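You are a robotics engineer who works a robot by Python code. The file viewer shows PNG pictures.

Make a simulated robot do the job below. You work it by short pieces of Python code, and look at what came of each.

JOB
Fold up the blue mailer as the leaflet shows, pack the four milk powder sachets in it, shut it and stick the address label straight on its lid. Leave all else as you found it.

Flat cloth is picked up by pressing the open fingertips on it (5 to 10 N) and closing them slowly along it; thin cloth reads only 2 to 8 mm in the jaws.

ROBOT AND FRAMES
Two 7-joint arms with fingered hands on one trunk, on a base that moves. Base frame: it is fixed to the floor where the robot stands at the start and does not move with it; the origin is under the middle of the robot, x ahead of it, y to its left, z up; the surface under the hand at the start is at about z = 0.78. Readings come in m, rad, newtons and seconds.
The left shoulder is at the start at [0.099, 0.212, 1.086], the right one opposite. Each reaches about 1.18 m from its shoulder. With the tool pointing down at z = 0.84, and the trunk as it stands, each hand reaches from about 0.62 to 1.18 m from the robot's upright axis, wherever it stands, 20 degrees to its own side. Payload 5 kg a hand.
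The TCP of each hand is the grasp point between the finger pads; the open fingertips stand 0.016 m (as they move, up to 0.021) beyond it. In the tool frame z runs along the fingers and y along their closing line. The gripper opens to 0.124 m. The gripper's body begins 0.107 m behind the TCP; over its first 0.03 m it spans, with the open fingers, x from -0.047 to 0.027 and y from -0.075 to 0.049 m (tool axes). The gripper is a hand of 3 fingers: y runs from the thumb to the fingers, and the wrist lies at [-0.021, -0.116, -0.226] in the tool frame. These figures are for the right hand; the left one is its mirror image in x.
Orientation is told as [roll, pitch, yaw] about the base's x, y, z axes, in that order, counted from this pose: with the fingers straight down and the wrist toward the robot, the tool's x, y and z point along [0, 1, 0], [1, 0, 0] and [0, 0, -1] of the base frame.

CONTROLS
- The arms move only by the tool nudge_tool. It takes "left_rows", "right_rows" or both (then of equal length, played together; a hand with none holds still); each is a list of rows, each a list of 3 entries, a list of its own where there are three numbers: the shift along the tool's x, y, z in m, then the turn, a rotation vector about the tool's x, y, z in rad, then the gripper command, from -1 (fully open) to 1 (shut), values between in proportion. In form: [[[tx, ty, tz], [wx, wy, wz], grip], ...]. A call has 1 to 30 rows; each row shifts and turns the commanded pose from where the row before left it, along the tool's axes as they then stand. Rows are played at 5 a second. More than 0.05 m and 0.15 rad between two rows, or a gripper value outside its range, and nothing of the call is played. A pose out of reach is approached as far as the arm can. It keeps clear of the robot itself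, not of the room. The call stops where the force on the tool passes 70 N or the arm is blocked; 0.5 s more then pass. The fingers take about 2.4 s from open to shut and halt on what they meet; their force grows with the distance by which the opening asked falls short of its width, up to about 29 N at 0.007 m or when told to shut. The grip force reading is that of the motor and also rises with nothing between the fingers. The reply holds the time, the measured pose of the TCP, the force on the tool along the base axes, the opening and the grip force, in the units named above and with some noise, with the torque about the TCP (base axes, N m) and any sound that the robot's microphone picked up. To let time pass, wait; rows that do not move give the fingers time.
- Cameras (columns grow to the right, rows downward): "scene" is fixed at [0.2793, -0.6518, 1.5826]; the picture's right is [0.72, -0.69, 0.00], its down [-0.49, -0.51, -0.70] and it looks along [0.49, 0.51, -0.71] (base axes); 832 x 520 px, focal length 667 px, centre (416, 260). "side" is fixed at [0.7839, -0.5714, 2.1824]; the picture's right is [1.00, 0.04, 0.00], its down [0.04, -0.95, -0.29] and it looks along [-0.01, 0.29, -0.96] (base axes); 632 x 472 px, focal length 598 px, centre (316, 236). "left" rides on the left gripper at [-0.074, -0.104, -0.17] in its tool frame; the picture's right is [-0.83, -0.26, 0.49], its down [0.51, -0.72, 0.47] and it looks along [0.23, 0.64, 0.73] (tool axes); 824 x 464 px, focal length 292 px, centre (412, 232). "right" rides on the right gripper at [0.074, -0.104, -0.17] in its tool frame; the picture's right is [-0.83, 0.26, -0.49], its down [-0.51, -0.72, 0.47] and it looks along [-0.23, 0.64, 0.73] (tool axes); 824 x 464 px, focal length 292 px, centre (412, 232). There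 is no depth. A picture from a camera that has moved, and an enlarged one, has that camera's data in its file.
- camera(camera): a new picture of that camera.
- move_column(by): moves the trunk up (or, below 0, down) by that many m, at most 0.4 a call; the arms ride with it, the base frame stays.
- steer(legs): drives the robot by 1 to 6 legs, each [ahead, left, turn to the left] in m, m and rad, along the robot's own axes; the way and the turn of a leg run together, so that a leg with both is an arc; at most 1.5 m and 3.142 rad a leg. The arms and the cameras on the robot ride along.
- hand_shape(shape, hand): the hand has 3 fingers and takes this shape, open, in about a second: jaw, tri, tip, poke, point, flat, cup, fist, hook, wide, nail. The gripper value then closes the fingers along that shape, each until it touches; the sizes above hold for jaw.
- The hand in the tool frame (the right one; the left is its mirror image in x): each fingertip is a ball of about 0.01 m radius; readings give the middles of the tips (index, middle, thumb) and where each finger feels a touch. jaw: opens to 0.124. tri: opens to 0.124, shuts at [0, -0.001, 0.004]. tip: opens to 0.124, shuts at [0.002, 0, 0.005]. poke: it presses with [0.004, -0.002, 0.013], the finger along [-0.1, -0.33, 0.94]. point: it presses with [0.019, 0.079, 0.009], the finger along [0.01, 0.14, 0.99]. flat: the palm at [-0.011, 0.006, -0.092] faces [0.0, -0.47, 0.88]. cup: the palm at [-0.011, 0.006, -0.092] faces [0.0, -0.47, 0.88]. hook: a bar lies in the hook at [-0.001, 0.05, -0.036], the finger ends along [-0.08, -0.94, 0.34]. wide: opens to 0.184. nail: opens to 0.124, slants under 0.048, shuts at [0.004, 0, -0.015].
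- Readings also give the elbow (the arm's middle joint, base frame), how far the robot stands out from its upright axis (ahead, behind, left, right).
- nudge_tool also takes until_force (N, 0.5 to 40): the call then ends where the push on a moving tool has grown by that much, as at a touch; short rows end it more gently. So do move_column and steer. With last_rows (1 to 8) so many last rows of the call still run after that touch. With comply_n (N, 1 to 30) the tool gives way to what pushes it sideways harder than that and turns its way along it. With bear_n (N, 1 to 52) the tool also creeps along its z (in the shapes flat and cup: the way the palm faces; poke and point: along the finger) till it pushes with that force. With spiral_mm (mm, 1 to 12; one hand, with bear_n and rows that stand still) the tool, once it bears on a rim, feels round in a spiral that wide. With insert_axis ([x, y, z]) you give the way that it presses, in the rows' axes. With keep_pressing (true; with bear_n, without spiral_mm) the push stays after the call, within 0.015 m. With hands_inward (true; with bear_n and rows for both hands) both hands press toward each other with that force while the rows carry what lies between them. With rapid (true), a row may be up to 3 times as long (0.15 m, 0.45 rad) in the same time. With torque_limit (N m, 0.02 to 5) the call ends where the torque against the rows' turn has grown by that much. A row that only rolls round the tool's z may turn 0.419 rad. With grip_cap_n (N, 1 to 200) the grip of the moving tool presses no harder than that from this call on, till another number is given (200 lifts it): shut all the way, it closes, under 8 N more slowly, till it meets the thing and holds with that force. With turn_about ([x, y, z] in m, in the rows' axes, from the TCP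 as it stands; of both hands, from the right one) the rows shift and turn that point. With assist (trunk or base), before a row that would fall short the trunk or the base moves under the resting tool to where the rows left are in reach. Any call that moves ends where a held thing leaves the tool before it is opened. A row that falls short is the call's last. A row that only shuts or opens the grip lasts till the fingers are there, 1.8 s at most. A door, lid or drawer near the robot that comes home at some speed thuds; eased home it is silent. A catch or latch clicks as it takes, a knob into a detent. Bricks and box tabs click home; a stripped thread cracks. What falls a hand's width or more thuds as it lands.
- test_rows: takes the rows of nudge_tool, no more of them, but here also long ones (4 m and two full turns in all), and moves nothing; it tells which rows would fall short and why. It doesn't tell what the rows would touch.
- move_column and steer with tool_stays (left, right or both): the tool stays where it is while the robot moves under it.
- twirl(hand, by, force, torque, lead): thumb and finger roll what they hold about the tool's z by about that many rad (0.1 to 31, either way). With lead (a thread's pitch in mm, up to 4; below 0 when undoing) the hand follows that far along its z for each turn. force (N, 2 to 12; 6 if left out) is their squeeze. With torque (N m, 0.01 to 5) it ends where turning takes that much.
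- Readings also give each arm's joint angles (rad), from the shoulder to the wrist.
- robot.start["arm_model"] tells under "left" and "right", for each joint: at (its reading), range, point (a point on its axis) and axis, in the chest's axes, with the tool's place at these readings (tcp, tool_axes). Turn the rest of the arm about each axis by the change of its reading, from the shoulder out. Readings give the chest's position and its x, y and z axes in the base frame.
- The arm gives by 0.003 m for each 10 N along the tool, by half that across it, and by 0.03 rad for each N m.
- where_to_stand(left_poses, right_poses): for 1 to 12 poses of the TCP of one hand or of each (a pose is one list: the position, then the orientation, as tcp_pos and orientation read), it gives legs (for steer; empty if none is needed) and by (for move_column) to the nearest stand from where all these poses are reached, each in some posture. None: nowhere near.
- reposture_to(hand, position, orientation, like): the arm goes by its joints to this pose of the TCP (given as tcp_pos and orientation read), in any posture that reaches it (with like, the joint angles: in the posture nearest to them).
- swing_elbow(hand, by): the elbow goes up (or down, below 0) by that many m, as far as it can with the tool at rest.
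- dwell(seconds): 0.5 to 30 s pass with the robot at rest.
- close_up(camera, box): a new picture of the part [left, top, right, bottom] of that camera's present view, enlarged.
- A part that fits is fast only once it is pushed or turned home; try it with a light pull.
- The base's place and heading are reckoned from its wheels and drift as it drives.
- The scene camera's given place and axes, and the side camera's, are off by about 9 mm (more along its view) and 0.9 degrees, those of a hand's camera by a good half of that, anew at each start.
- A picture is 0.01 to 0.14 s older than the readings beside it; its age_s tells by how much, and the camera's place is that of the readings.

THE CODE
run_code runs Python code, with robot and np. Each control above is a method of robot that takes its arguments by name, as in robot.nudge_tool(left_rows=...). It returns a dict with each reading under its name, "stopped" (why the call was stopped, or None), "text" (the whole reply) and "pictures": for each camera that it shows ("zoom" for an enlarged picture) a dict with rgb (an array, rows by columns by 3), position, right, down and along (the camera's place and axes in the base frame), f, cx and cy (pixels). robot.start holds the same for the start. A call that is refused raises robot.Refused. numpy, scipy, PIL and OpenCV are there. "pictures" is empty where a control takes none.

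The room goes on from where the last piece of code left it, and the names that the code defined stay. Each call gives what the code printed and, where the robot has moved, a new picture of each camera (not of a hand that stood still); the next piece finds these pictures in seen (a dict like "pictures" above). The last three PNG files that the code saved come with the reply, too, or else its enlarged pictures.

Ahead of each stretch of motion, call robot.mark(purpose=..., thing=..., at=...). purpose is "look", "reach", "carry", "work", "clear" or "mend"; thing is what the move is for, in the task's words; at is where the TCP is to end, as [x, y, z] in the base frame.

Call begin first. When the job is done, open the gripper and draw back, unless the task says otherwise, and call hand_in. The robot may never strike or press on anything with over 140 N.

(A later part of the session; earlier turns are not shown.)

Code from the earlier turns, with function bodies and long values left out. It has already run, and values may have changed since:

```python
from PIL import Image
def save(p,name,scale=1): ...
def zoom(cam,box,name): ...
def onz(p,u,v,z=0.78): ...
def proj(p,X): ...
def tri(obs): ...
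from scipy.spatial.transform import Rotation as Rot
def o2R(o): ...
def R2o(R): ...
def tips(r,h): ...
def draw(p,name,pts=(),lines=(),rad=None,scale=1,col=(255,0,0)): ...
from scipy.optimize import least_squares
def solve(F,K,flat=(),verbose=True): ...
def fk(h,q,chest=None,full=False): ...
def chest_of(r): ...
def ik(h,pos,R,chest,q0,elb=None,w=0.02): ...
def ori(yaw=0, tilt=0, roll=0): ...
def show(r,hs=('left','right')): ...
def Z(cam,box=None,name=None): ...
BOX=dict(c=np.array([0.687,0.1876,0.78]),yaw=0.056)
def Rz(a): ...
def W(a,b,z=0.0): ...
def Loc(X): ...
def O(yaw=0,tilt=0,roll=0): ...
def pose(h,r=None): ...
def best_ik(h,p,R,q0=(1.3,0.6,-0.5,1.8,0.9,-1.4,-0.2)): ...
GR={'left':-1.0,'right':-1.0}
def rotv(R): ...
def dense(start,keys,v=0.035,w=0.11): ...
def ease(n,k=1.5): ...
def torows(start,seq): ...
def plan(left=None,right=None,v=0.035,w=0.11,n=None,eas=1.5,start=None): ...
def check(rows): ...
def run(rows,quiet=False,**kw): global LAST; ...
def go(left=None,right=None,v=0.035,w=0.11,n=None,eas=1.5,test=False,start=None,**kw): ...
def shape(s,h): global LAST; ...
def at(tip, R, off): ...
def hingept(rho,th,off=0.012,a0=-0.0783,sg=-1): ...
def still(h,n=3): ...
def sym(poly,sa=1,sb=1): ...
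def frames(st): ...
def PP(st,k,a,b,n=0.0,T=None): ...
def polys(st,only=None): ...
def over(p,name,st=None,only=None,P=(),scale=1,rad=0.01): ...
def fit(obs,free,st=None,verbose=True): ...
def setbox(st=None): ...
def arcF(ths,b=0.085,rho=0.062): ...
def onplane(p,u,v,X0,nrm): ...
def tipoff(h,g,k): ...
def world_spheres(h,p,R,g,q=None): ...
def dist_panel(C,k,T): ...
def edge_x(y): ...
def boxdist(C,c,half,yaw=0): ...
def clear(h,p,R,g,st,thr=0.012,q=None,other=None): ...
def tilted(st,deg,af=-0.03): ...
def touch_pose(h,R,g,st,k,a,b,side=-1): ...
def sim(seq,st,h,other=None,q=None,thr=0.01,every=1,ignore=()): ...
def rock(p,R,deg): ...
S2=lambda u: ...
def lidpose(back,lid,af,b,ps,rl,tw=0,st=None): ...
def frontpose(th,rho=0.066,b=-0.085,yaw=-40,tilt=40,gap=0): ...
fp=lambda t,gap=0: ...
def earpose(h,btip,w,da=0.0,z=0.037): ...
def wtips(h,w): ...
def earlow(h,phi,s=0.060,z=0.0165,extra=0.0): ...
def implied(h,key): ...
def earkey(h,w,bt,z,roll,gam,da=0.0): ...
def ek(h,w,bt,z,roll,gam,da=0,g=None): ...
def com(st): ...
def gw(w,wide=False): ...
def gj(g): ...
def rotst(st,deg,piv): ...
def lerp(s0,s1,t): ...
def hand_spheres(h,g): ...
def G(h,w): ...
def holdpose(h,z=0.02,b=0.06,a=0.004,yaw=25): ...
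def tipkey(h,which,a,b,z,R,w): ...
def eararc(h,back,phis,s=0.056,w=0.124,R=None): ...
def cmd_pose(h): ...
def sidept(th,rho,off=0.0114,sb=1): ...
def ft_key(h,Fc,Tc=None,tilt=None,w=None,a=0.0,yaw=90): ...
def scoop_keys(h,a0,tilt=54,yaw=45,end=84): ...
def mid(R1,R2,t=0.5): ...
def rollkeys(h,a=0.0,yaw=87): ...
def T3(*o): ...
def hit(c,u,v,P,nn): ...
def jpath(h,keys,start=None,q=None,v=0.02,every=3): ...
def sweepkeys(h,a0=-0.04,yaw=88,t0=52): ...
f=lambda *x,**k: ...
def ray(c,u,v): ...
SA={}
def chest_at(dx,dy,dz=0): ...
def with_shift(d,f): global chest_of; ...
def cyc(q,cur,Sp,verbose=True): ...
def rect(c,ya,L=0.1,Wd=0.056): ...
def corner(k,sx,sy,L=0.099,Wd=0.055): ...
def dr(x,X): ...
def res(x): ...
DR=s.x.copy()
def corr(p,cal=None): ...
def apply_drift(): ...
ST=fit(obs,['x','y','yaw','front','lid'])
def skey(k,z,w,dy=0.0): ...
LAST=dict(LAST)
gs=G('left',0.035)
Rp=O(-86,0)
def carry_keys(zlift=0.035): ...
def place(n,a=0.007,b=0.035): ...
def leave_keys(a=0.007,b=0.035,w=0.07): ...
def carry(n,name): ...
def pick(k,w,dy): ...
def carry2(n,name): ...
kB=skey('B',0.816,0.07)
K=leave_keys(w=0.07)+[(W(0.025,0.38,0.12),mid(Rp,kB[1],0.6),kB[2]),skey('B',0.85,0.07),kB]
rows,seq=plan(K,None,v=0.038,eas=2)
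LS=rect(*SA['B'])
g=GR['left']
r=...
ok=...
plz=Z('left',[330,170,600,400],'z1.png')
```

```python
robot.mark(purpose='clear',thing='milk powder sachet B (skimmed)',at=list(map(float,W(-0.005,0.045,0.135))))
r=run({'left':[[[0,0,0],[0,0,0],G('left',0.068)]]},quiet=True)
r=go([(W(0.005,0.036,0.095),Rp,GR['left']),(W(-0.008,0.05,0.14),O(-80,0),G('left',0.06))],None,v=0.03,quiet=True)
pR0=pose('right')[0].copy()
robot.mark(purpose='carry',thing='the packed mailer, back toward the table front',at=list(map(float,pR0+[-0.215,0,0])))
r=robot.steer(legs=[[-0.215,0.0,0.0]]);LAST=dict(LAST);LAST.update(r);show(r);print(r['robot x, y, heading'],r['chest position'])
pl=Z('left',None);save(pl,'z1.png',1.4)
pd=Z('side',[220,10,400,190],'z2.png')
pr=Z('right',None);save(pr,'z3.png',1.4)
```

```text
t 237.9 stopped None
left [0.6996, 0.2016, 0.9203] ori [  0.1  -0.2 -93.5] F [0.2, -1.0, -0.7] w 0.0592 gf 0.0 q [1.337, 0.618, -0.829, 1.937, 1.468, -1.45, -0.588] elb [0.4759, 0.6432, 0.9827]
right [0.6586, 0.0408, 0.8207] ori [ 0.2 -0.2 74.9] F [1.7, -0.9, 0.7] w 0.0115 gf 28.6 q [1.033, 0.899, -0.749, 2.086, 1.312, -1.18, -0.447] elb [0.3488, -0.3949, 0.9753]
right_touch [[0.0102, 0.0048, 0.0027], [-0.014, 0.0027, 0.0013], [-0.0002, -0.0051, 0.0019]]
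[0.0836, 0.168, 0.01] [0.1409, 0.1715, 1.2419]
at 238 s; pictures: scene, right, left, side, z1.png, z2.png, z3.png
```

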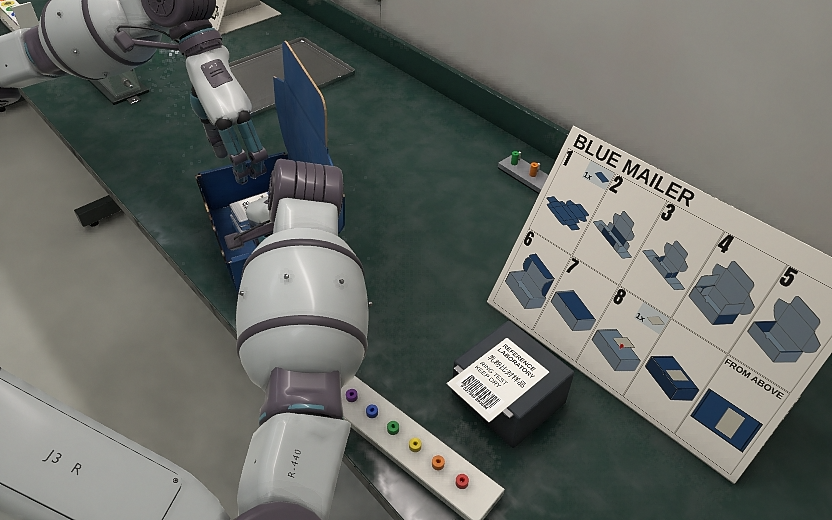

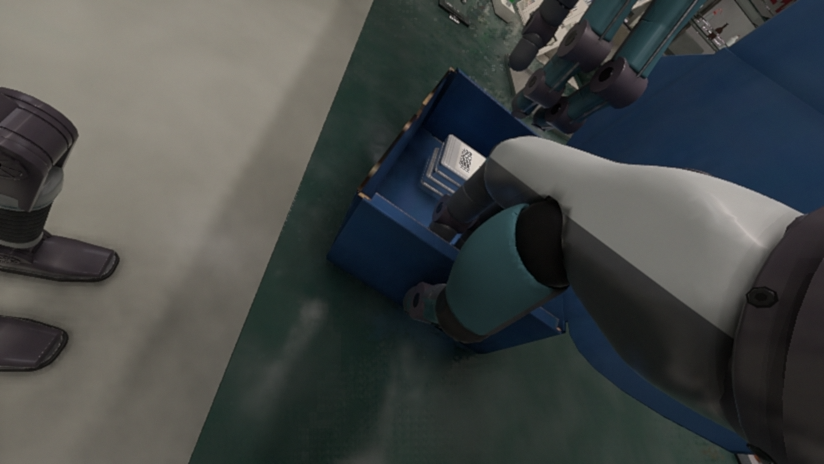

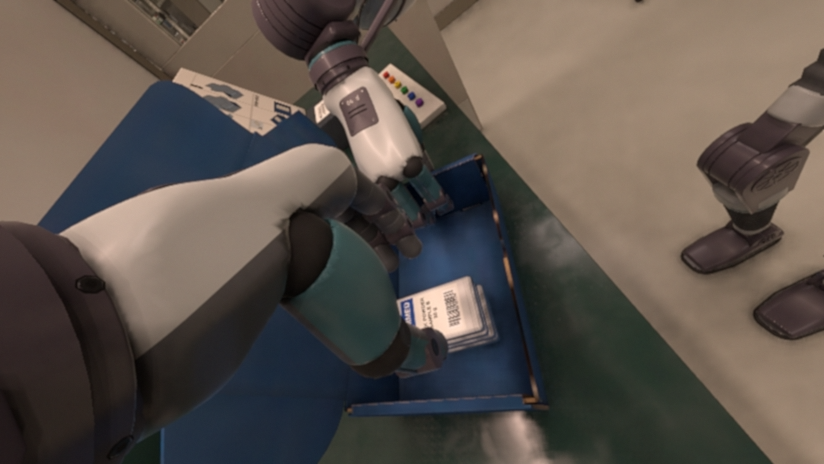

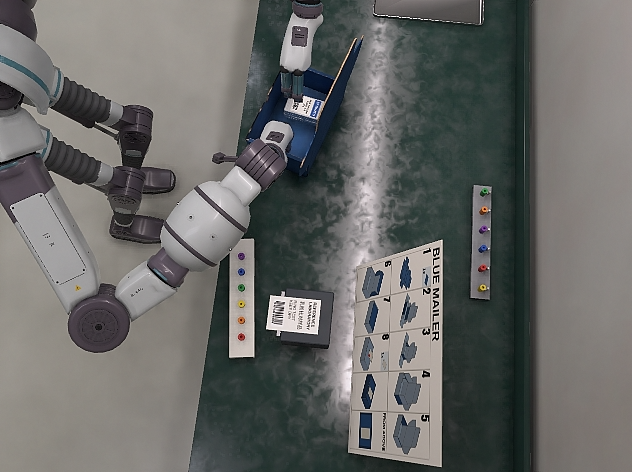

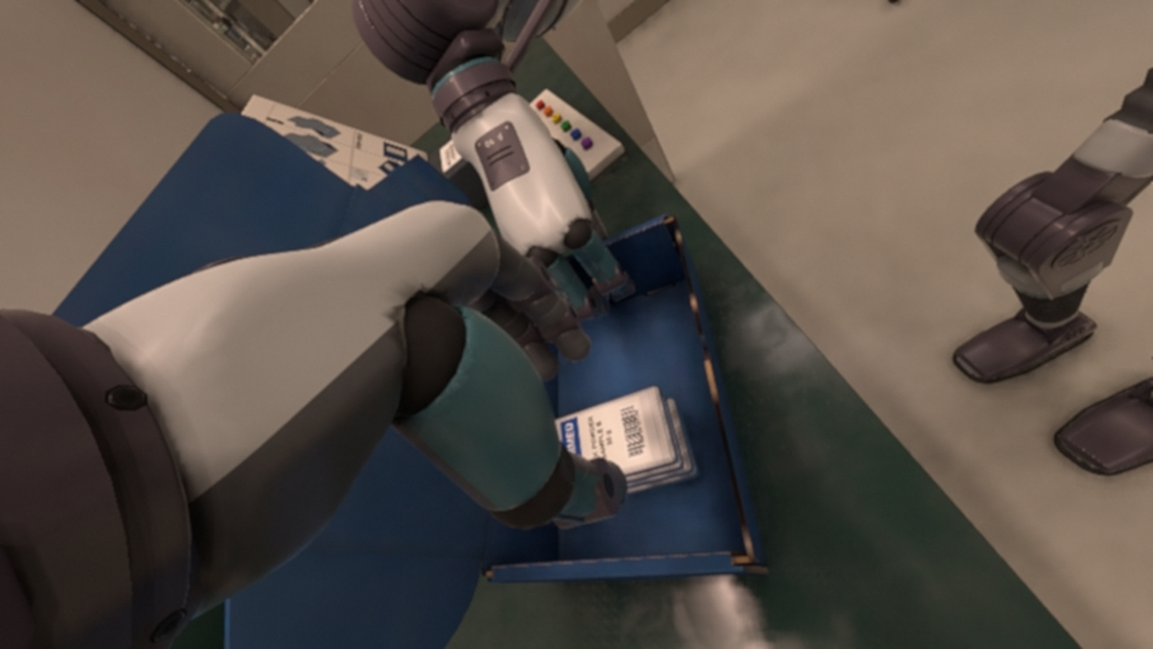

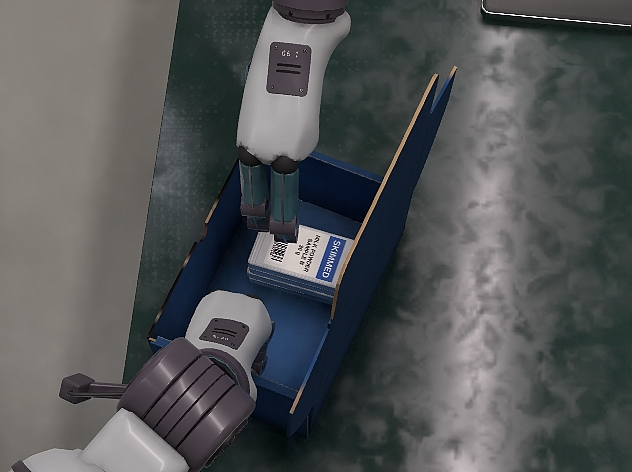

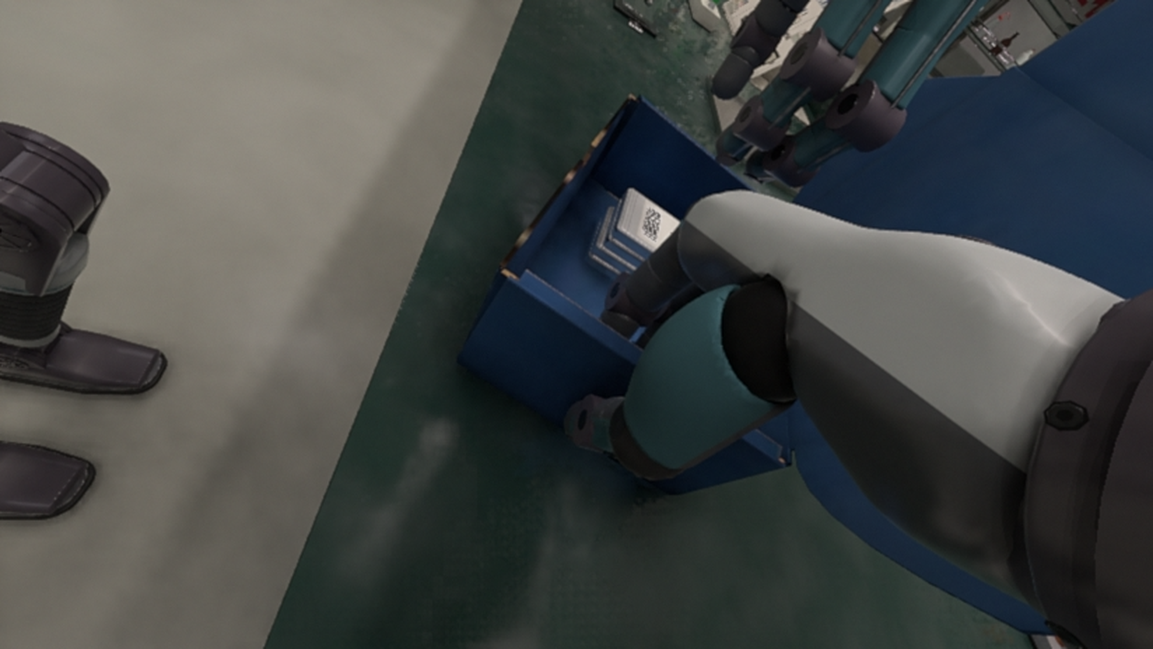

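```python
ps=Z('scene',[170,30,370,290],'z1.png')
ST.update(x=0.707,y=0.15,yaw=-20)
obsH=[(pl,675*u14,219*u14,'front',(-0.158,-0.118,0)),(pl,749*u14,560*u14,'front',(-0.158,0.118,0)),(pr,502*u14,267*u14,'front',(-0.158,-0.118,0)),(pr,632*u14,97*u14,'front',(-0.158,0.118,0)),
(pr,459*u14,361*u14,'base',(-0.0795,-0.1195,-0.001)),(pr,672*u14,493*u14,'base',(0.0795,-0.1195,-0.001)),(pl,418*u14,157*u14,'wingR',(0.2756,-0.1815,0)),(pr,1018*u14,68*u14,'lid',(0.303,0.109,0))] if (u14:=1/1.4) else 0
ST=fit(obsH,['x','y','yaw','front','lid']);setbox()
over(pl,'z2.png',ST,scale=1.4);over(pd,'z3.png',ST,P=list(tips(LAST,'left')))
```

```text
{'x': 0.7065, 'y': 0.1496, 'yaw': -19.5, 'front': 86.0, 'lid': 1.1}
res mm [ 0.5  2.5  2.5  1.4  1.4  2.2  0.7 10.8]
at 238 s; pictures: z1.png, z2.png, z3.png
```

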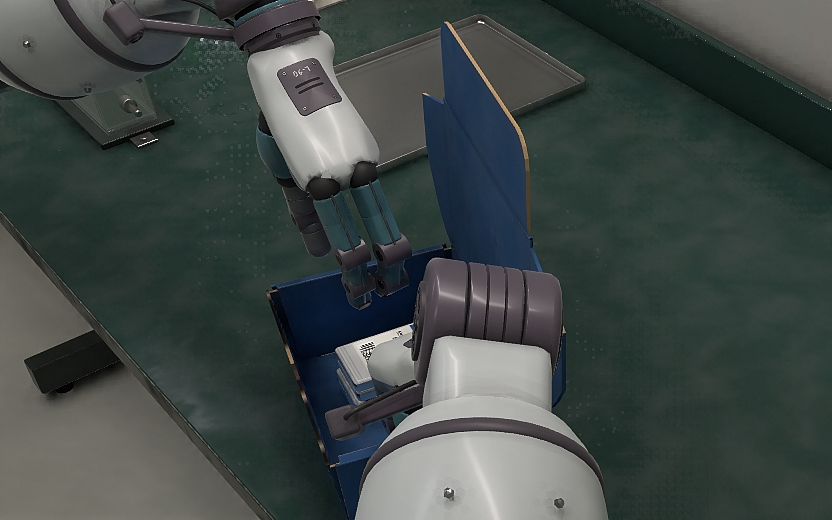

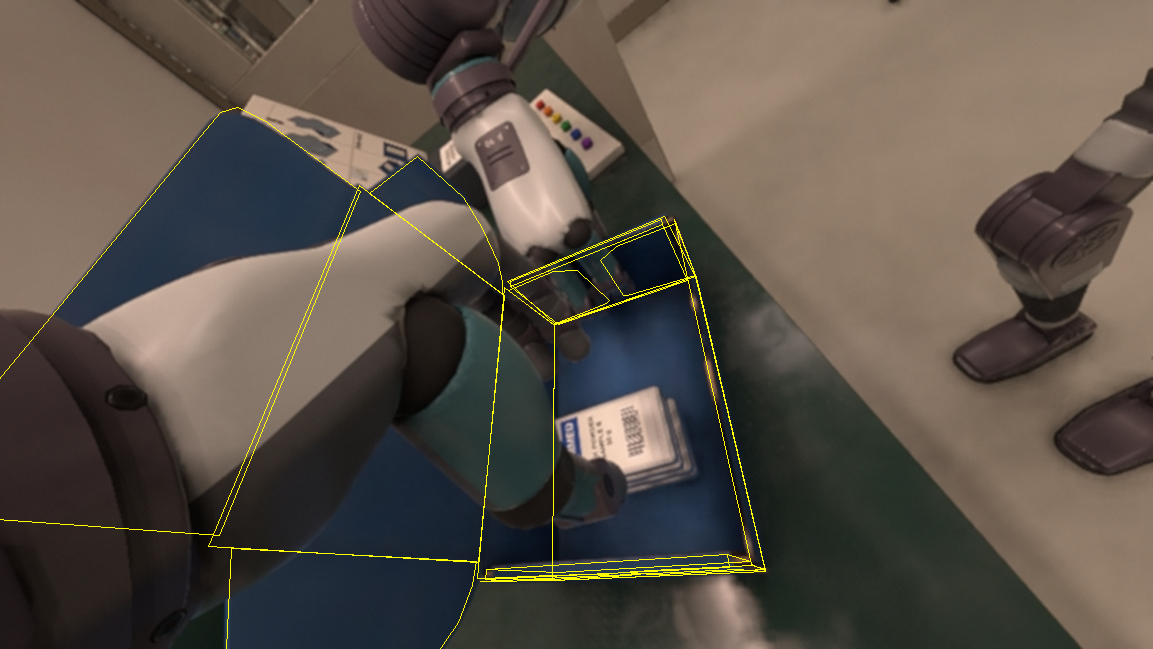

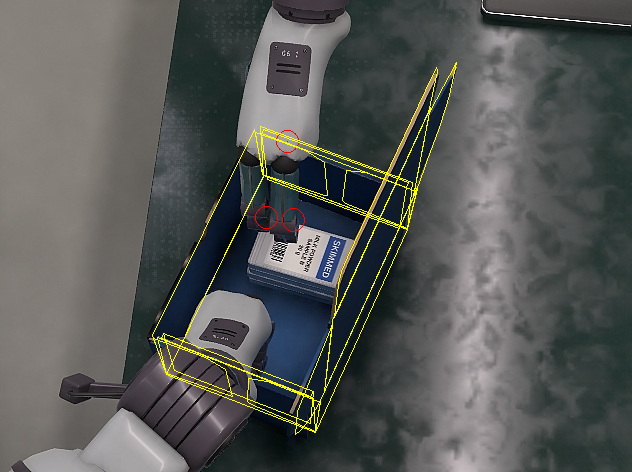

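```python
def fit_drift(obs,st):
    global DR
    T=frames(st)
    def res(x):
        global DR
        DR=x;out=[]
        for o in obs:
            c=corr(o[0]);X=o[3] if not isinstance(o[3],str) else PP(st,o[3],*o[4],T=T);d=(X-c['position'])@c['along'];out+=list((proj(c,X)-o[1:3])*d/c['f']*1000)
        return np.array(out+[x[2]*100])
    s=least_squares(res,DR.copy(),loss='soft_l1',x_scale=0.01);DR=s.x;print('DR',np.round(DR,4),np.round(np.linalg.norm(s.fun[:-1].reshape(-1,2),axis=1),1));apply_drift()
fit_drift([(pd,150,339,'front',(-0.158,-0.118,0)),(pd,456,67,'wingL',(0.2756,0.1815,0)),(pd,292,411,'wingR',(0.2756,-0.1815,0)),(ps,269,292,'front',(-0.158,0.118,0)),(ps,423,94,'wingL',(0.2756,0.1815,0)),(ps,331,465,'front',(-0.158,-0.118,0)),(ps,450,248,'back',(0.159,0.118,0))],ST)
pR,RR=pose('right')
def moved(t,dth=17,d=np.array([0.042,0.008,0])):
    s=dict(ST);c=Rz(np.radians(dth*t))@(np.array([ST['x'],ST['y'],0])-[pR[0],pR[1],0])+[pR[0],pR[1],0]+d*t;s.update(x=c[0],y=c[1],yaw=ST['yaw']+dth*t);return s
S1=moved(1);print({k:round(float(S1[k]),3) for k in('x','y','yaw')})
setbox(S1)
kH=(W(0.088,0.012,0.335),O(0,-3,-30),G('left',0.05))
pL,RL=pose('left')
KL=[(pL+[-0.005,0.01,0.06],mid(RL,kH[1],0.25),G('left',0.055)),(W(0.01,0.05,0.315),mid(RL,kH[1],0.75),G('left',0.05)),(W(0.06,0.03,0.348),mid(RL,kH[1],0.97),G('left',0.05)),kH]
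KRm=[(pR+[0.042,0.008,0],Rz(np.radians(19))@RR,GR['right'])]
rows,seq=plan(KL,KRm,v=0.03)
q=sim(seq,moved,'left',thr=0.025);q2=sim(seq,moved,'right',thr=0.0,ignore=('sideR','innerR','earFR','earBR'))
check(rows);setbox()
```

```text
DR [-0.0023  0.0092  0.0101] [0.6 0.9 3.4 1.2 0.2 1.9 5.2]
{'x': 0.715, 'y': 0.167, 'yaw': -2.463}
left 12 [0.731 0.216 1.101]  {'mid-tuck': 24}
left 13 [0.743 0.211 1.114]  {'midT-tuck': 25, 'mid-tuck': 25}
left 14 [0.759 0.203 1.124]  {'midT-tuck': 21}
left 15 [0.777 0.194 1.128]  {'midT-tuck': 19}
left 16 [0.794 0.182 1.121]  {'midT-tuck': 18}
left 17 [0.803 0.175 1.115]  {'midT-tuck': 21}
left end q [ 1.49  0.54 -0.67  2.    0.98 -1.55  1.14] elbow [0.53 0.61 1.03]
right end q [ 1.16  0.79 -0.8   1.88  1.5  -1.34 -0.84] elbow [ 0.41 -0.36  0.97]
18 rows: every row is in reach
left fingertips at the last pose, as now bent (base frame): [[0.84, 0.163, 1.114], [0.841, 0.183, 1.103], [0.76, 0.176, 1.115]]
right fingertips at the last pose, as now bent (base frame): [[0.69, 0.06, 0.818], [0.716, 0.06, 0.82], [0.701, 0.036, 0.818]]
at 238 s; pictures: scene, side
```

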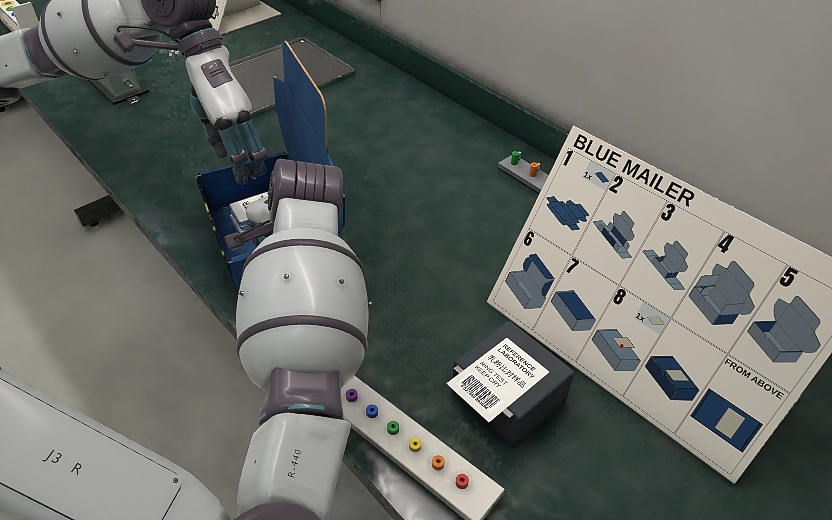

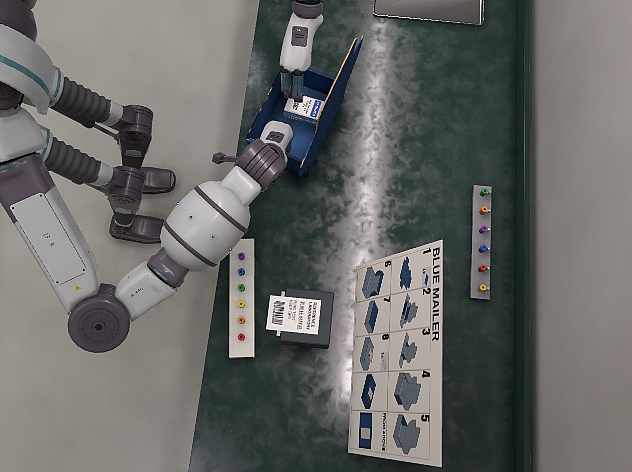

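```python
robot.mark(purpose='reach',thing="the mailer's lid (to steady it at its tuck flap)",at=list(map(float,kH[0])))
r=run(rows)
pl=Z('left',None);save(pl,'z1.png',1.4)
pd=Z('side',[220,10,400,190],'z2.png')
pr=Z('right',None);save(pr,'z3.png',1.4)
ps=Z('scene',[170,10,390,290])
```

```text
t 242.1 stopped None
left [0.8021, 0.1751, 1.1158] ori [-30.    2.5  -4. ] F [0.2, 0.7, -0.3] w 0.0514 gf 0.1 q [1.497, 0.538, -0.679, 2.0, 0.988, -1.545, 1.143] elb [0.5268, 0.6151, 1.0307]
right [0.6997, 0.049, 0.8197] ori [ 0.2 -0.6 93.9] F [-0.1, 0.1, 0.1] w 0.0115 gf 28.7 q [1.161, 0.787, -0.794, 1.88, 1.506, -1.339, -0.841] elb [0.4058, -0.3584, 0.9704]
right_touch [[0.0088, 0.0047, 0.0024], [-0.0145, 0.0031, 0.0013], [0.0, -0.005, 0.0021]]
["left joints allow a turn about the tool's z of: [3.84, -2.618]", "right joints allow a turn about the tool's z of: [2.269, -2.618]"]
at 242 s; pictures: scene, right, left, side, z1.png, z2.png, z3.png
```

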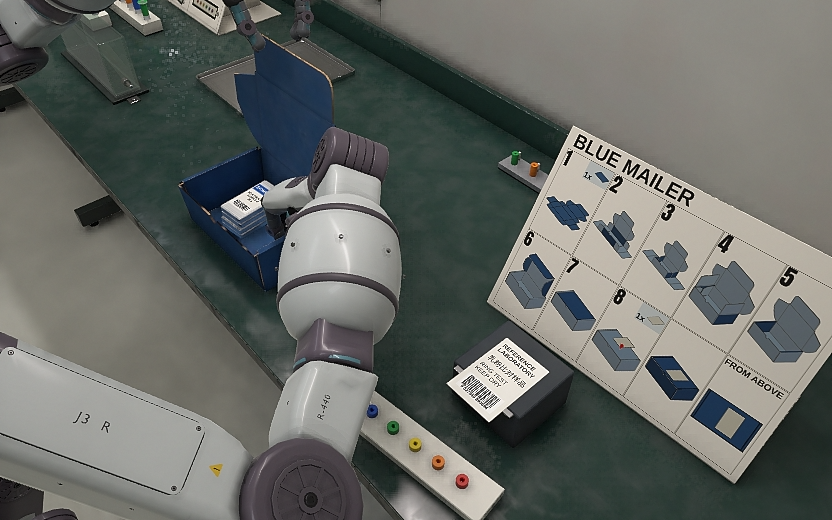

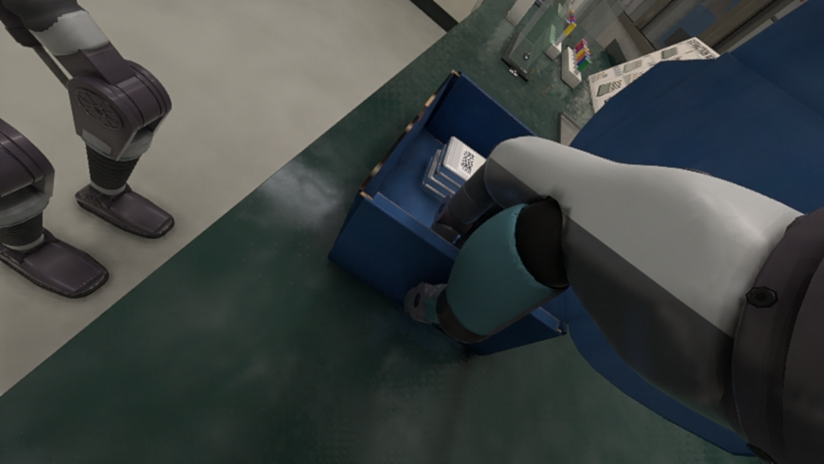

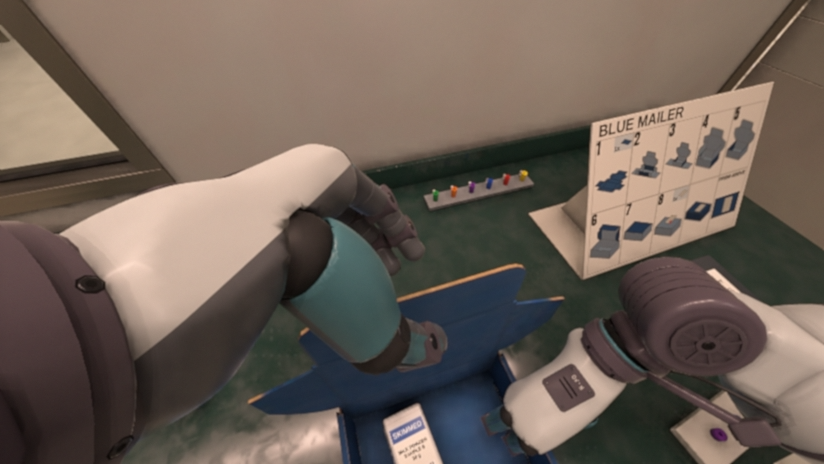

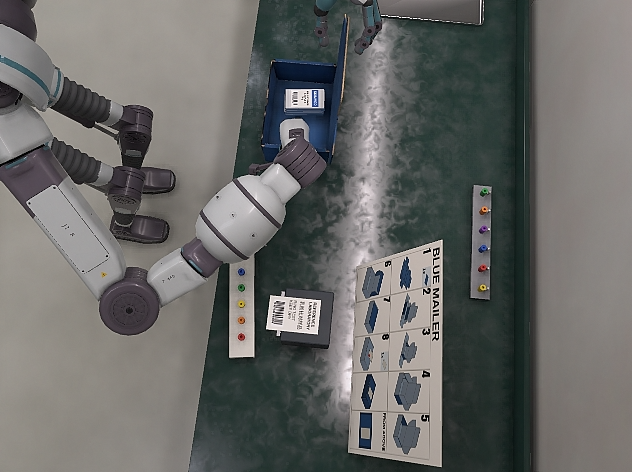

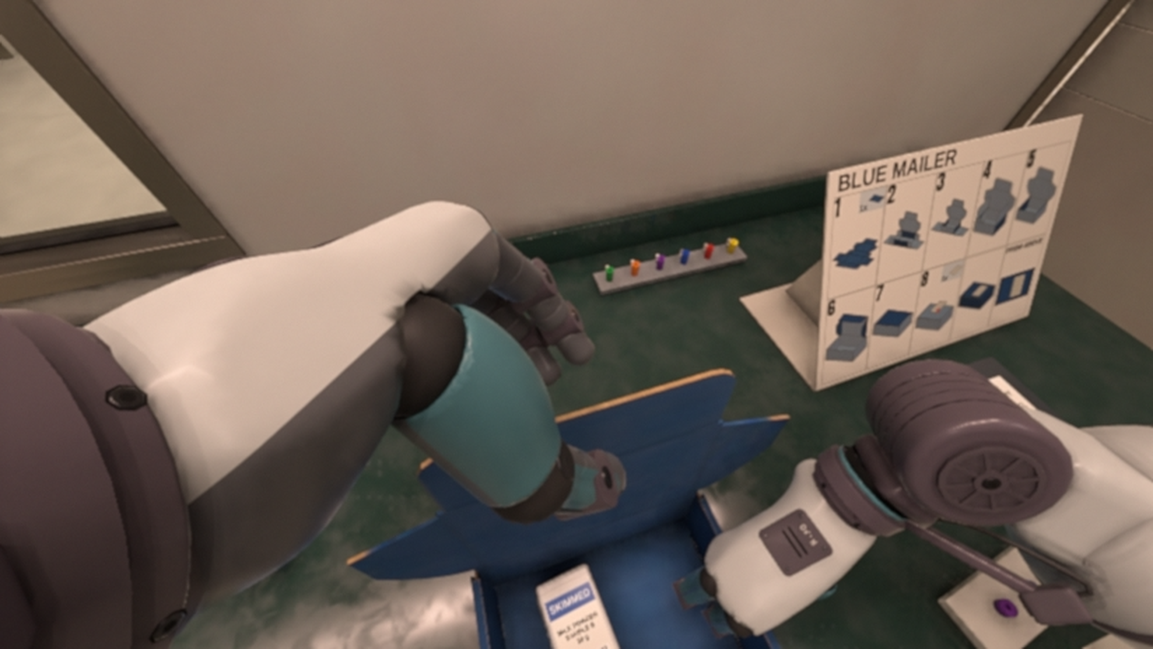

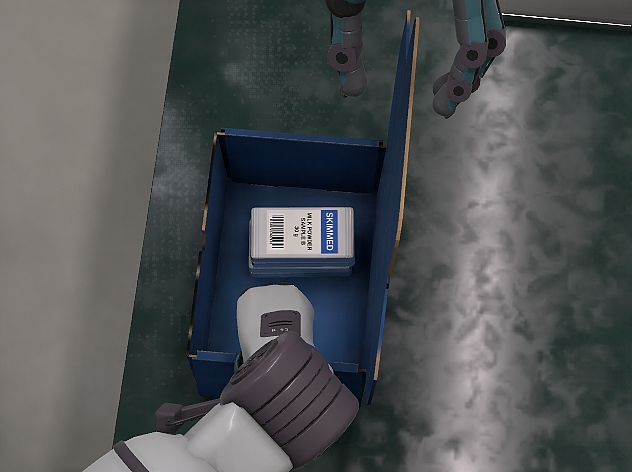

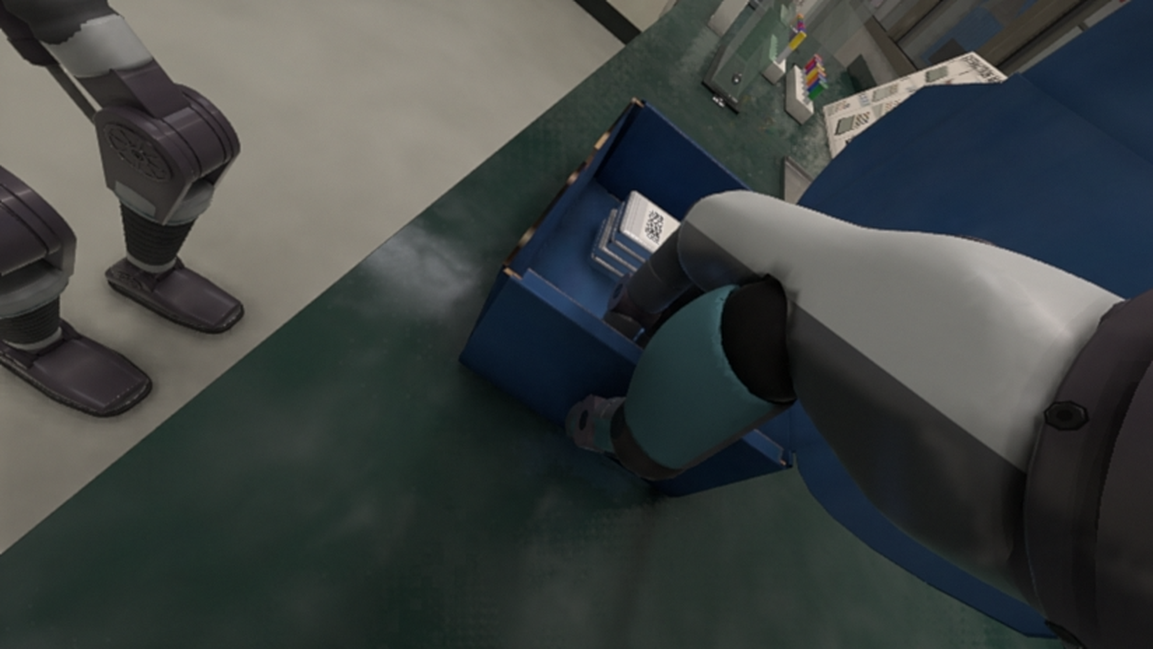

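```python
ST=S1
obs=[(pd,216,132,'front',(-0.158,0.118,0)),(pd,188,356,'front',(-0.158,-0.118,0)),(pd,408,11,'wingL',(0.2756,0.1815,0)),(pd,376,378,'wingR',(0.2756,-0.1815,0)),(pd,386,145,'back',(0.159,0.118,0)),
(pr,503*u14,268*u14,'front',(-0.158,-0.118,0)),(pr,635*u14,100*u14,'front',(-0.158,0.118,0)),(pr,459*u14,362*u14,'base',(-0.0795,-0.1195,-0.001)),(pr,676*u14,496*u14,'base',(0.0795,-0.1195,-0.001)),(pr,923*u14,86*u14,'wingL',(0.2756,0.1815,0)),
(pl,788*u14,417*u14,'wingR',(0.2756,-0.1815,0)),(pl,347*u14,561*u14,'wingL',(0.2756,0.1815,0)),(pl,700*u14,492*u14,'back',(0.159,-0.118,0)),(pl,473*u14,573*u14,'back',(0.159,0.118,0)),(pl,715*u14,372*u14,'tuck',(0.382,-0.089,0))]
ST=fit(obs,['x','y','yaw','front','back','lid','tuck']);setbox()
over(pl,'z1.png',ST,scale=1.4,P=list(tips(LAST,'left')));over(pd,'z2.png',ST,P=list(tips(LAST,'left')));over(ps,'z3.png',ST,P=list(tips(LAST,'left')))
print(np.round([Loc(PP(ST,'tuck',a,0)) for a in(0.306,0.33,0.382)],4),np.round(Loc(PP(ST,'lid',0.159,0)),4))
```

```text
{'x': 0.7133, 'y': 0.167, 'yaw': -1.4, 'front': 84.9, 'back': 89.6, 'lid': -4.7, 'tuck': -1.5}
res mm [0.5 0.2 0.2 2.7 0.8 0.7 2.4 2.1 0.6 1.9 0.3 2.9 2.  0.6 3.4]
[[0.0921 0.     0.2283]
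 [0.0948 0.     0.2521]
 [0.1008 0.     0.3038]] [ 0.0789 -0.      0.0819]
at 242 s; pictures: z1.png, z2.png, z3.png
```

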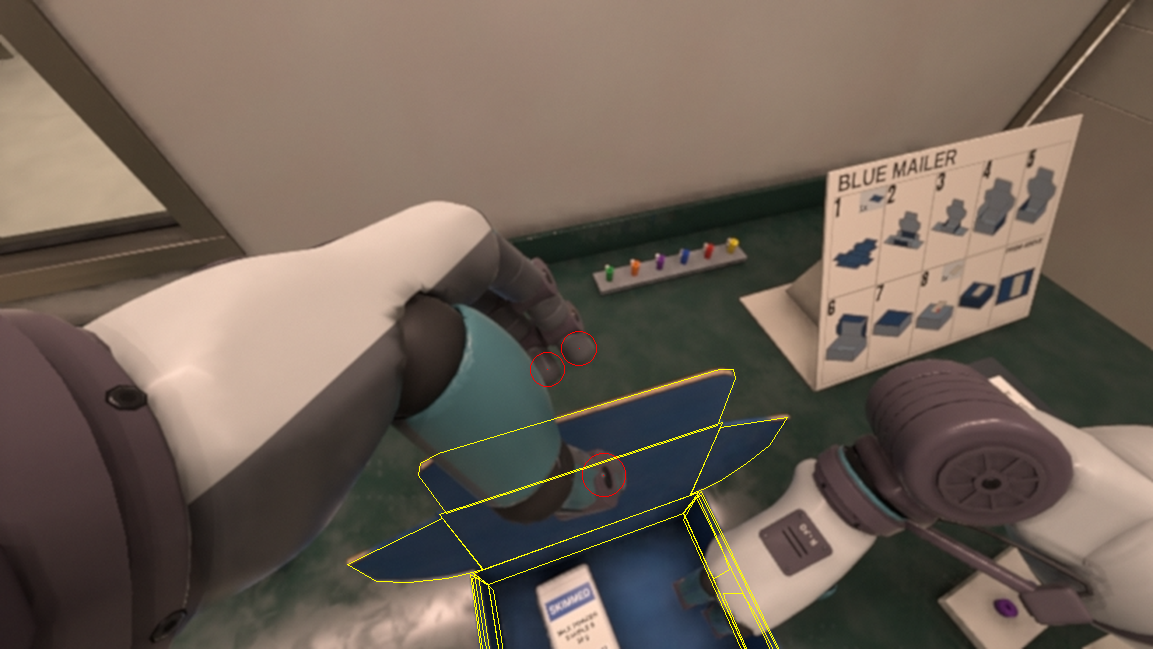

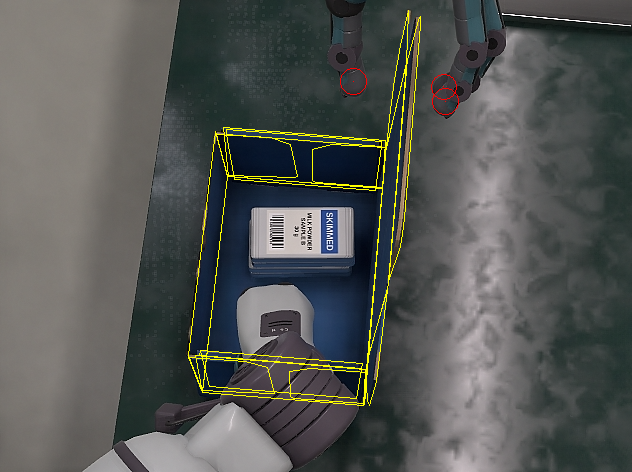

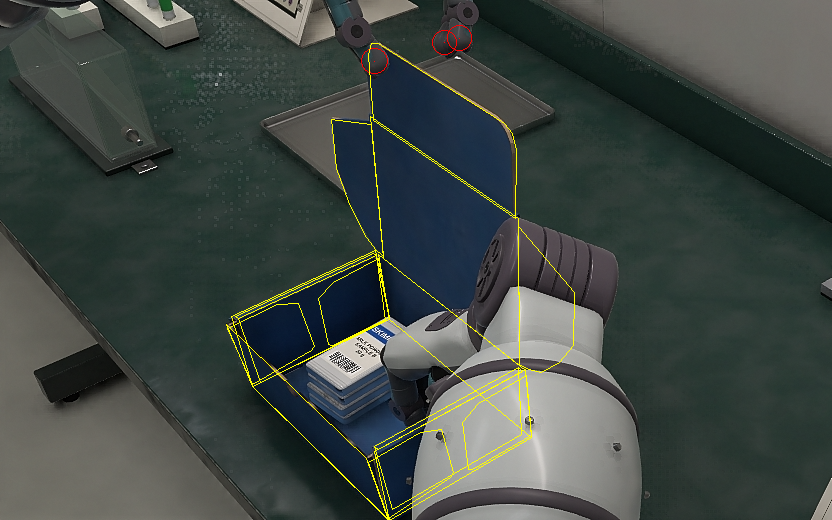

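```python
pz=Z('scene',[240,120,290,170]);im=np.asarray(pz['rgb']).astype(float);Image.fromarray(np.clip(255*(im/255)**0.6,0,255).astype(np.uint8)).save('z1.png')
def OT(psi,yaw=0,roll=0): return Rz(BOX['yaw'])@Rot.from_euler('y',-psi,degrees=True).as_matrix()@Rot.from_euler('x',roll,degrees=True).as_matrix()@ori(yaw,0,0)
def alpha(st): return st['back']+st['lid']-90
def LP(st,hh,b,nn):  # point in the lid's frame: height above hinge, across, in front of the lid
    return PP(st,'lid',0.159+hh,b,nn)
def tipsW(h,w):
    T=wtips(h,w);T[:,2]+=0.001;return T
def wingkey(h,st,th,d=0.052,hh=0.095,w=0.04,yaw=30,roll=25,gap=0.0):
    sb=1 if h=='left' else -1;R=OT(alpha(st),-sb*yaw,-sb*roll);t=np.radians(th)
    C=LP(st,hh,sb*(0.109+d*np.cos(t)),d*np.sin(t))
    nrm=LP(st,0,sb*np.sin(t),-np.cos(t))-LP(st,0,0,0)
    T=tipsW(h,w)[:2]@R.T;off=T.mean(0);ex=(off@nrm)-(T@nrm).min()
    return C+nrm*(0.0114+ex+gap)-off,R,G(h,w)
kP=(PP(ST,'tuck',0.338,-0.012),OT(alpha(ST)-1,0,-30),G('left',0.03))
pR,RR=pose('right')
k0=wingkey('right',ST,0,gap=0.012)
up=LP(ST,1,0,0)-LP(ST,0,0,0)
out=lambda k,dm,dh: (k[0]+Rz(BOX['yaw'])@[0,-dm,0]+up*dh,k[1],k[2])
KRw=[(pR+[0,0,0.012],RR,G('right',0.04)),(pR+[0,-0.003,0.07],RR,G('right',0.04)),(W(0.01,-0.2,0.165),mid(RR,k0[1],0.5),G('right',0.04)),(W(0.075,-0.245,0.21),mid(RR,k0[1],0.95),G('right',0.04)),out(k0,0.04,0.015),k0]
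rows,seq=plan(None,KRw,v=0.03)
LASTs=dict(LAST)
q=sim(seq,ST,'right',thr=0.012,ignore=('sideR','innerR','earFR','earBR','rollR'))
for th in(0,20,40,60,75,90):
    k=wingkey('right',ST,th);s=dict(ST,wingR=th);q,e,er,P=ik('right',k[0],k[1],chest_of(LAST),q)
    print(th,np.round(Loc(k[0]),3),np.round(q,2),np.round(P[3],2),clear('right',*k,s,0.015,q,world_spheres('left',*kP)))
print(clear('left',kP[0],kP[1],G('left',0.003),ST,0.02))
```

```text
right 11 [ 0.735 -0.054  0.964]  {'mid-wingR': 11}
right 18 [ 0.8   -0.009  0.956]  {'thbT-wingR': 12}
right end q [ 1.14  0.94 -0.58  1.92  1.35 -1.03  0.32] elbow [ 0.37 -0.41  1.01]
0 [ 0.079 -0.173  0.177] [ 1.12  0.95 -0.58  1.96  1.35 -1.03  0.34] [ 0.36 -0.42  1.01] {'idxT-wingR': 2, 'idx-wingR': 6, 'midT-wingR': 14}
20 [ 0.063 -0.177  0.179] [ 1.09  0.99 -0.56  2.    1.35 -1.01  0.35] [ 0.35 -0.43  1.02] {'idxT-wingR': 2, 'idx-wingR': 7}
40 [ 0.045 -0.176  0.18 ] [ 1.07  1.02 -0.55  2.05  1.35 -1.    0.38] [ 0.34 -0.43  1.02] {'idxT-wingR': 1, 'idx-wingR': 6}
60 [ 0.028 -0.167  0.182] [ 1.05  1.03 -0.55  2.1   1.32 -0.99  0.42] [ 0.33 -0.44  1.03] {'idxT-wingR': 1, 'idx-wingR': 5}
75 [ 0.017 -0.156  0.183] [ 1.04  1.03 -0.55  2.13  1.29 -1.    0.46] [ 0.33 -0.44  1.02] {'idxT-wingR': 0, 'idx-wingR': 4}
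90 [ 0.009 -0.142  0.184] [ 1.05  1.01 -0.56  2.16  1.26 -1.01  0.51] [ 0.33 -0.43  1.02] {'idxT-wingR': 0, 'idx-wingR': 2}
{'midT-tuck': 0, 'idxT-tuck': 0, 'thbT-tuck': 1, 'thb-tuck': 6, 'midT-lid': 10, 'idx-tuck': 11, 'thbT-lid': 18, 'mid-tuck': 19}
at 242 s; pictures: z1.png
```

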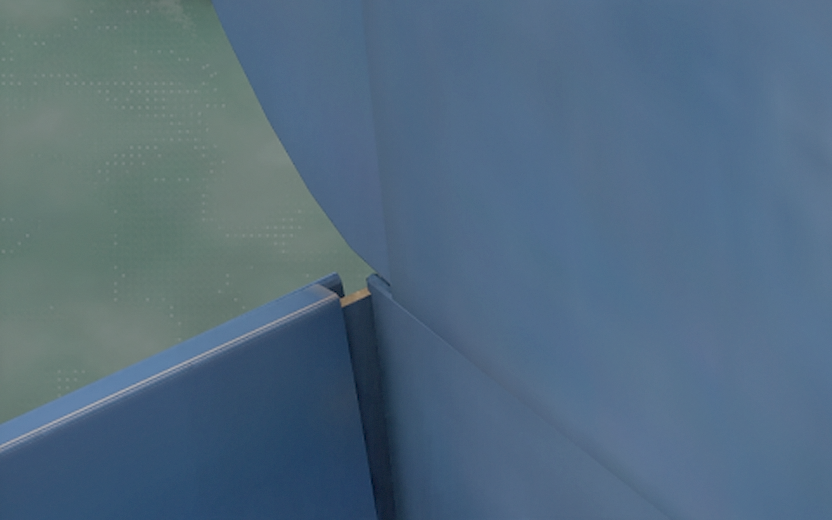

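```python
robot.mark(purpose='reach',thing="the mailer's lid (to steady it at its tuck flap)",at=list(map(float,kP[0])))
r=go([(PP(ST,'tuck',0.385,0.0),kP[1],G('left',0.04)),(kP[0],kP[1],G('left',0.022))],None,v=0.022,quiet=True)
print(np.round(Loc(pose('left')[0]),4),LAST['left_ft_force'])
r=run({'left':[[[0,0,0],[0,0,0],1.0]]},grip_cap_n=200)
R=pose('left')[1];dn=R.T@(-up)*0.0018
r=run({'left':[[list(map(float,dn)),[0,0,0],1.0]]*2+[[[0,0,0],[0,0,0],1.0]]*2})
print(np.round([Loc(t) for t in tips(LAST,'left')],4))
pd=Z('side',[220,10,400,190]);over(pd,'z2.png',ST,P=list(tips(LAST,'left')))
ps=Z('scene',[170,10,390,290]);over(ps,'z3.png',ST,P=list(tips(LAST,'left')))
```

```text
[ 0.0956 -0.0122  0.2616] [0.0, 0.0, -0.8]
t 245.4 stopped None
left [0.8074, 0.1532, 1.0409] ori [-30.2   6.1  -1.4] F [0.6, 1.2, 0.5] w 0.0001 gf 29.0 q [1.421, 0.515, -0.745, 1.972, 0.902, -1.492, 1.196] elb [0.5144, 0.603, 0.9986]
left_mean force [0.13, 0.01, 0.04]
left_touch [[-0.0085, -0.0007, 0.0046], [0.0151, 0.0002, 0.0039], [-0.0011, -0.0039, 0.0041]]
right_mean force [0.35, -0.07, 0.02]
right_touch [[0.0083, 0.0055, 0.0019], [-0.0156, 0.003, 0.0009], [-0.0003, -0.005, 0.0015]]
["left joints allow a turn about the tool's z of: [3.84, -1.92]"]
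t 246.3 stopped None
left [0.8079, 0.1532, 1.0404] ori [-30.3   6.   -1.4] F [0.6, -1.1, 5.3] w 0.0001 gf 29.0 q [1.415, 0.517, -0.744, 1.974, 0.899, -1.489, 1.196] elb [0.5112, 0.5976, 0.997]
left_mean force [0.7, -1.89, 5.42]
left_touch [[-0.01, -0.0008, 0.0054], [0.0143, -0.0017, 0.0048], [-0.001, -0.004, 0.0032]]
right_mean force [0.01, -1.02, 0.0]
right_touch [[0.0103, 0.0052, 0.0032], [-0.0151, 0.0033, 0.0002], [0.0006, -0.0044, 0.0032]]
["left joints allow a turn about the tool's z of: [3.84, -1.92]"]
[[ 0.1003 -0.022   0.2607]
 [ 0.1002 -0.0005  0.2489]
 [ 0.0836 -0.0137  0.2595]]
at 246 s; pictures: scene, left, side, z2.png, z3.png
```

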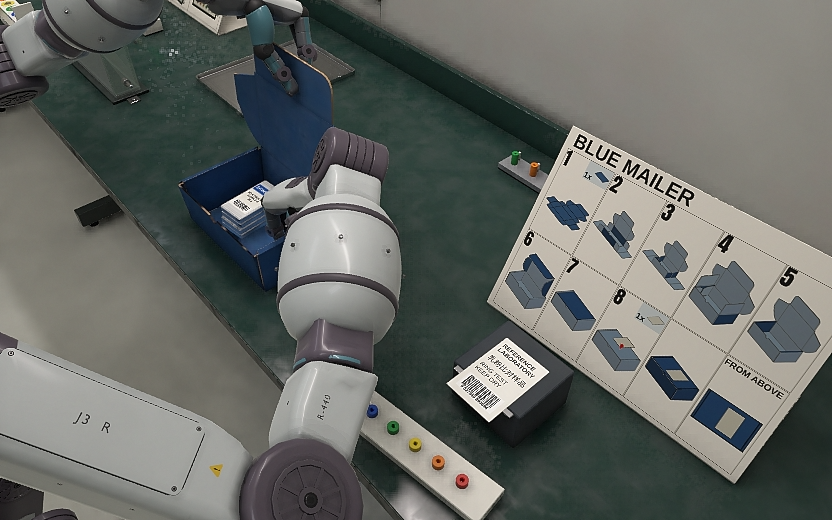

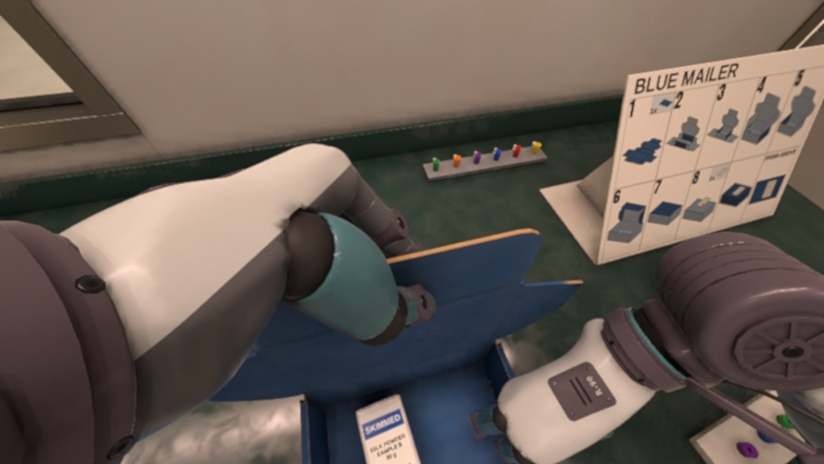

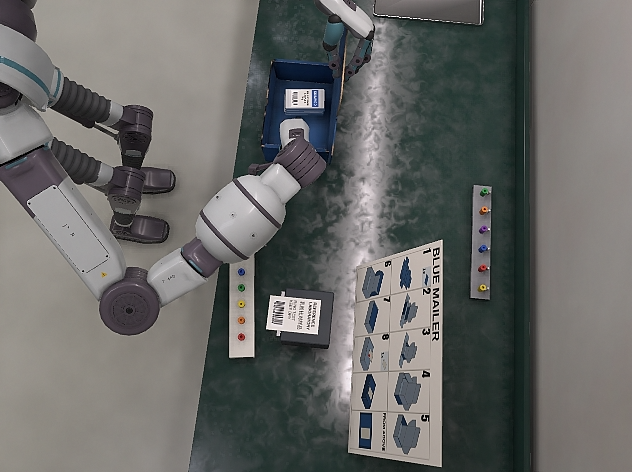

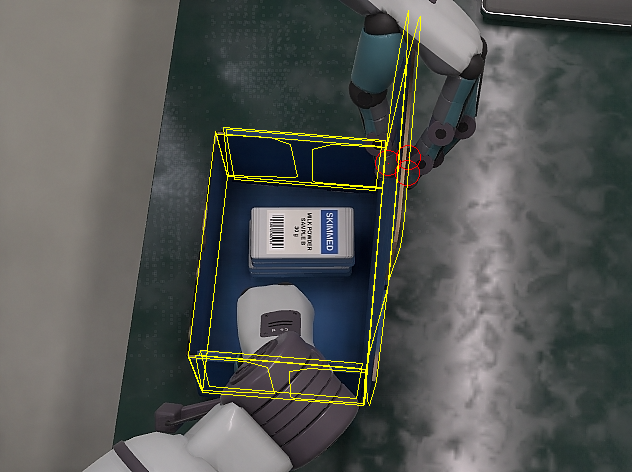

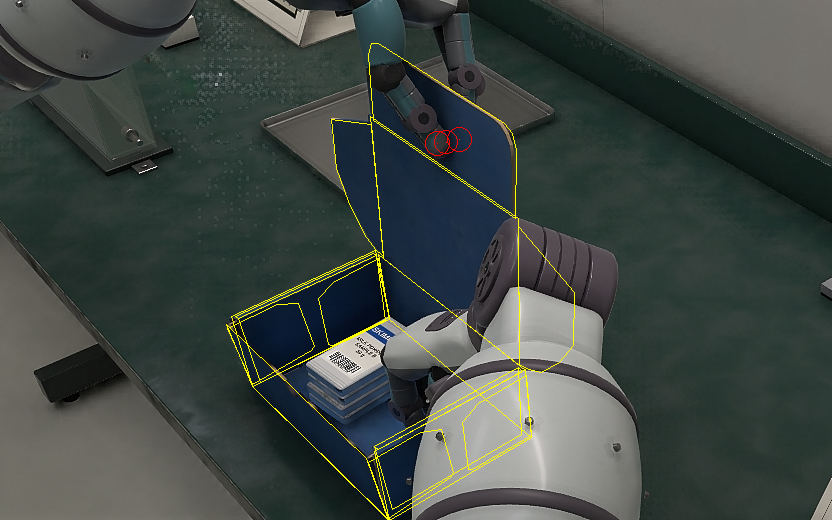

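```python
pR,RR=pose('right');g4=G('right',0.042)
k0=wingkey('right',ST,0,d=0.056,gap=0.009)
KRw=[(pR+[0,0,0.07],RR,g4),(W(0.0,-0.205,0.165),mid(RR,k0[1],0.5),g4),(W(0.07,-0.255,0.205),mid(RR,k0[1],0.95),g4),out(k0,0.04,0.012),k0]
rows,seq=plan(None,KRw,v=0.032)
q=sim(seq,ST,'right',thr=0.012,ignore=('sideR','innerR','earFR','earBR','rollR'))
rows['right']=[[[0,0,0],[0,0,0],g4]]*2+rows['right']
for i in range(2,6): rows['right'][i][2]=g4
robot.mark(purpose='reach',thing="right wing of the mailer's lid",at=list(map(float,k0[0])))
r=run(rows);print(LAST['left_ft_force'])
pd=Z('side',[240,60,400,220]);over(pd,'z1.png',ST,P=list(tips(LAST,'right')))
pl=Z('left');over(pl,'z2.png',ST,scale=1.4,P=list(tips(LAST,'right')))
pr=Z('right');over(pr,'z3.png',ST,scale=1.4,P=list(tips(LAST,'right')))
```

```text
right 15 [ 0.797 -0.025  0.96 ]  {'idxT-wingR': 11}
right 16 [ 0.797 -0.013  0.956]  {'idxT-wingR': 11}
right end q [ 1.13  0.95 -0.58  1.93  1.36 -1.03  0.32] elbow [ 0.37 -0.41  1.01]
t 252.0 stopped None
right [0.7985, -0.0118, 0.9594] ori [24.2 -7.7 26.2] F [0.0, 0.5, -0.2] w 0.0422 gf 0.1 q [1.148, 0.944, -0.586, 1.927, 1.36, -1.033, 0.309] elb [0.3679, -0.4102, 1.0154]
left_touch [[-0.009, -0.0011, 0.0056], [0.0153, -0.0001, 0.0054], [-0.0022, -0.0039, 0.0032]]
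["right joints allow a turn about the tool's z of: [2.618, -3.142]"]
[1.0, -1.3, 4.6]
at 252 s; pictures: scene, right, side, z1.png, z2.png, z3.png
```

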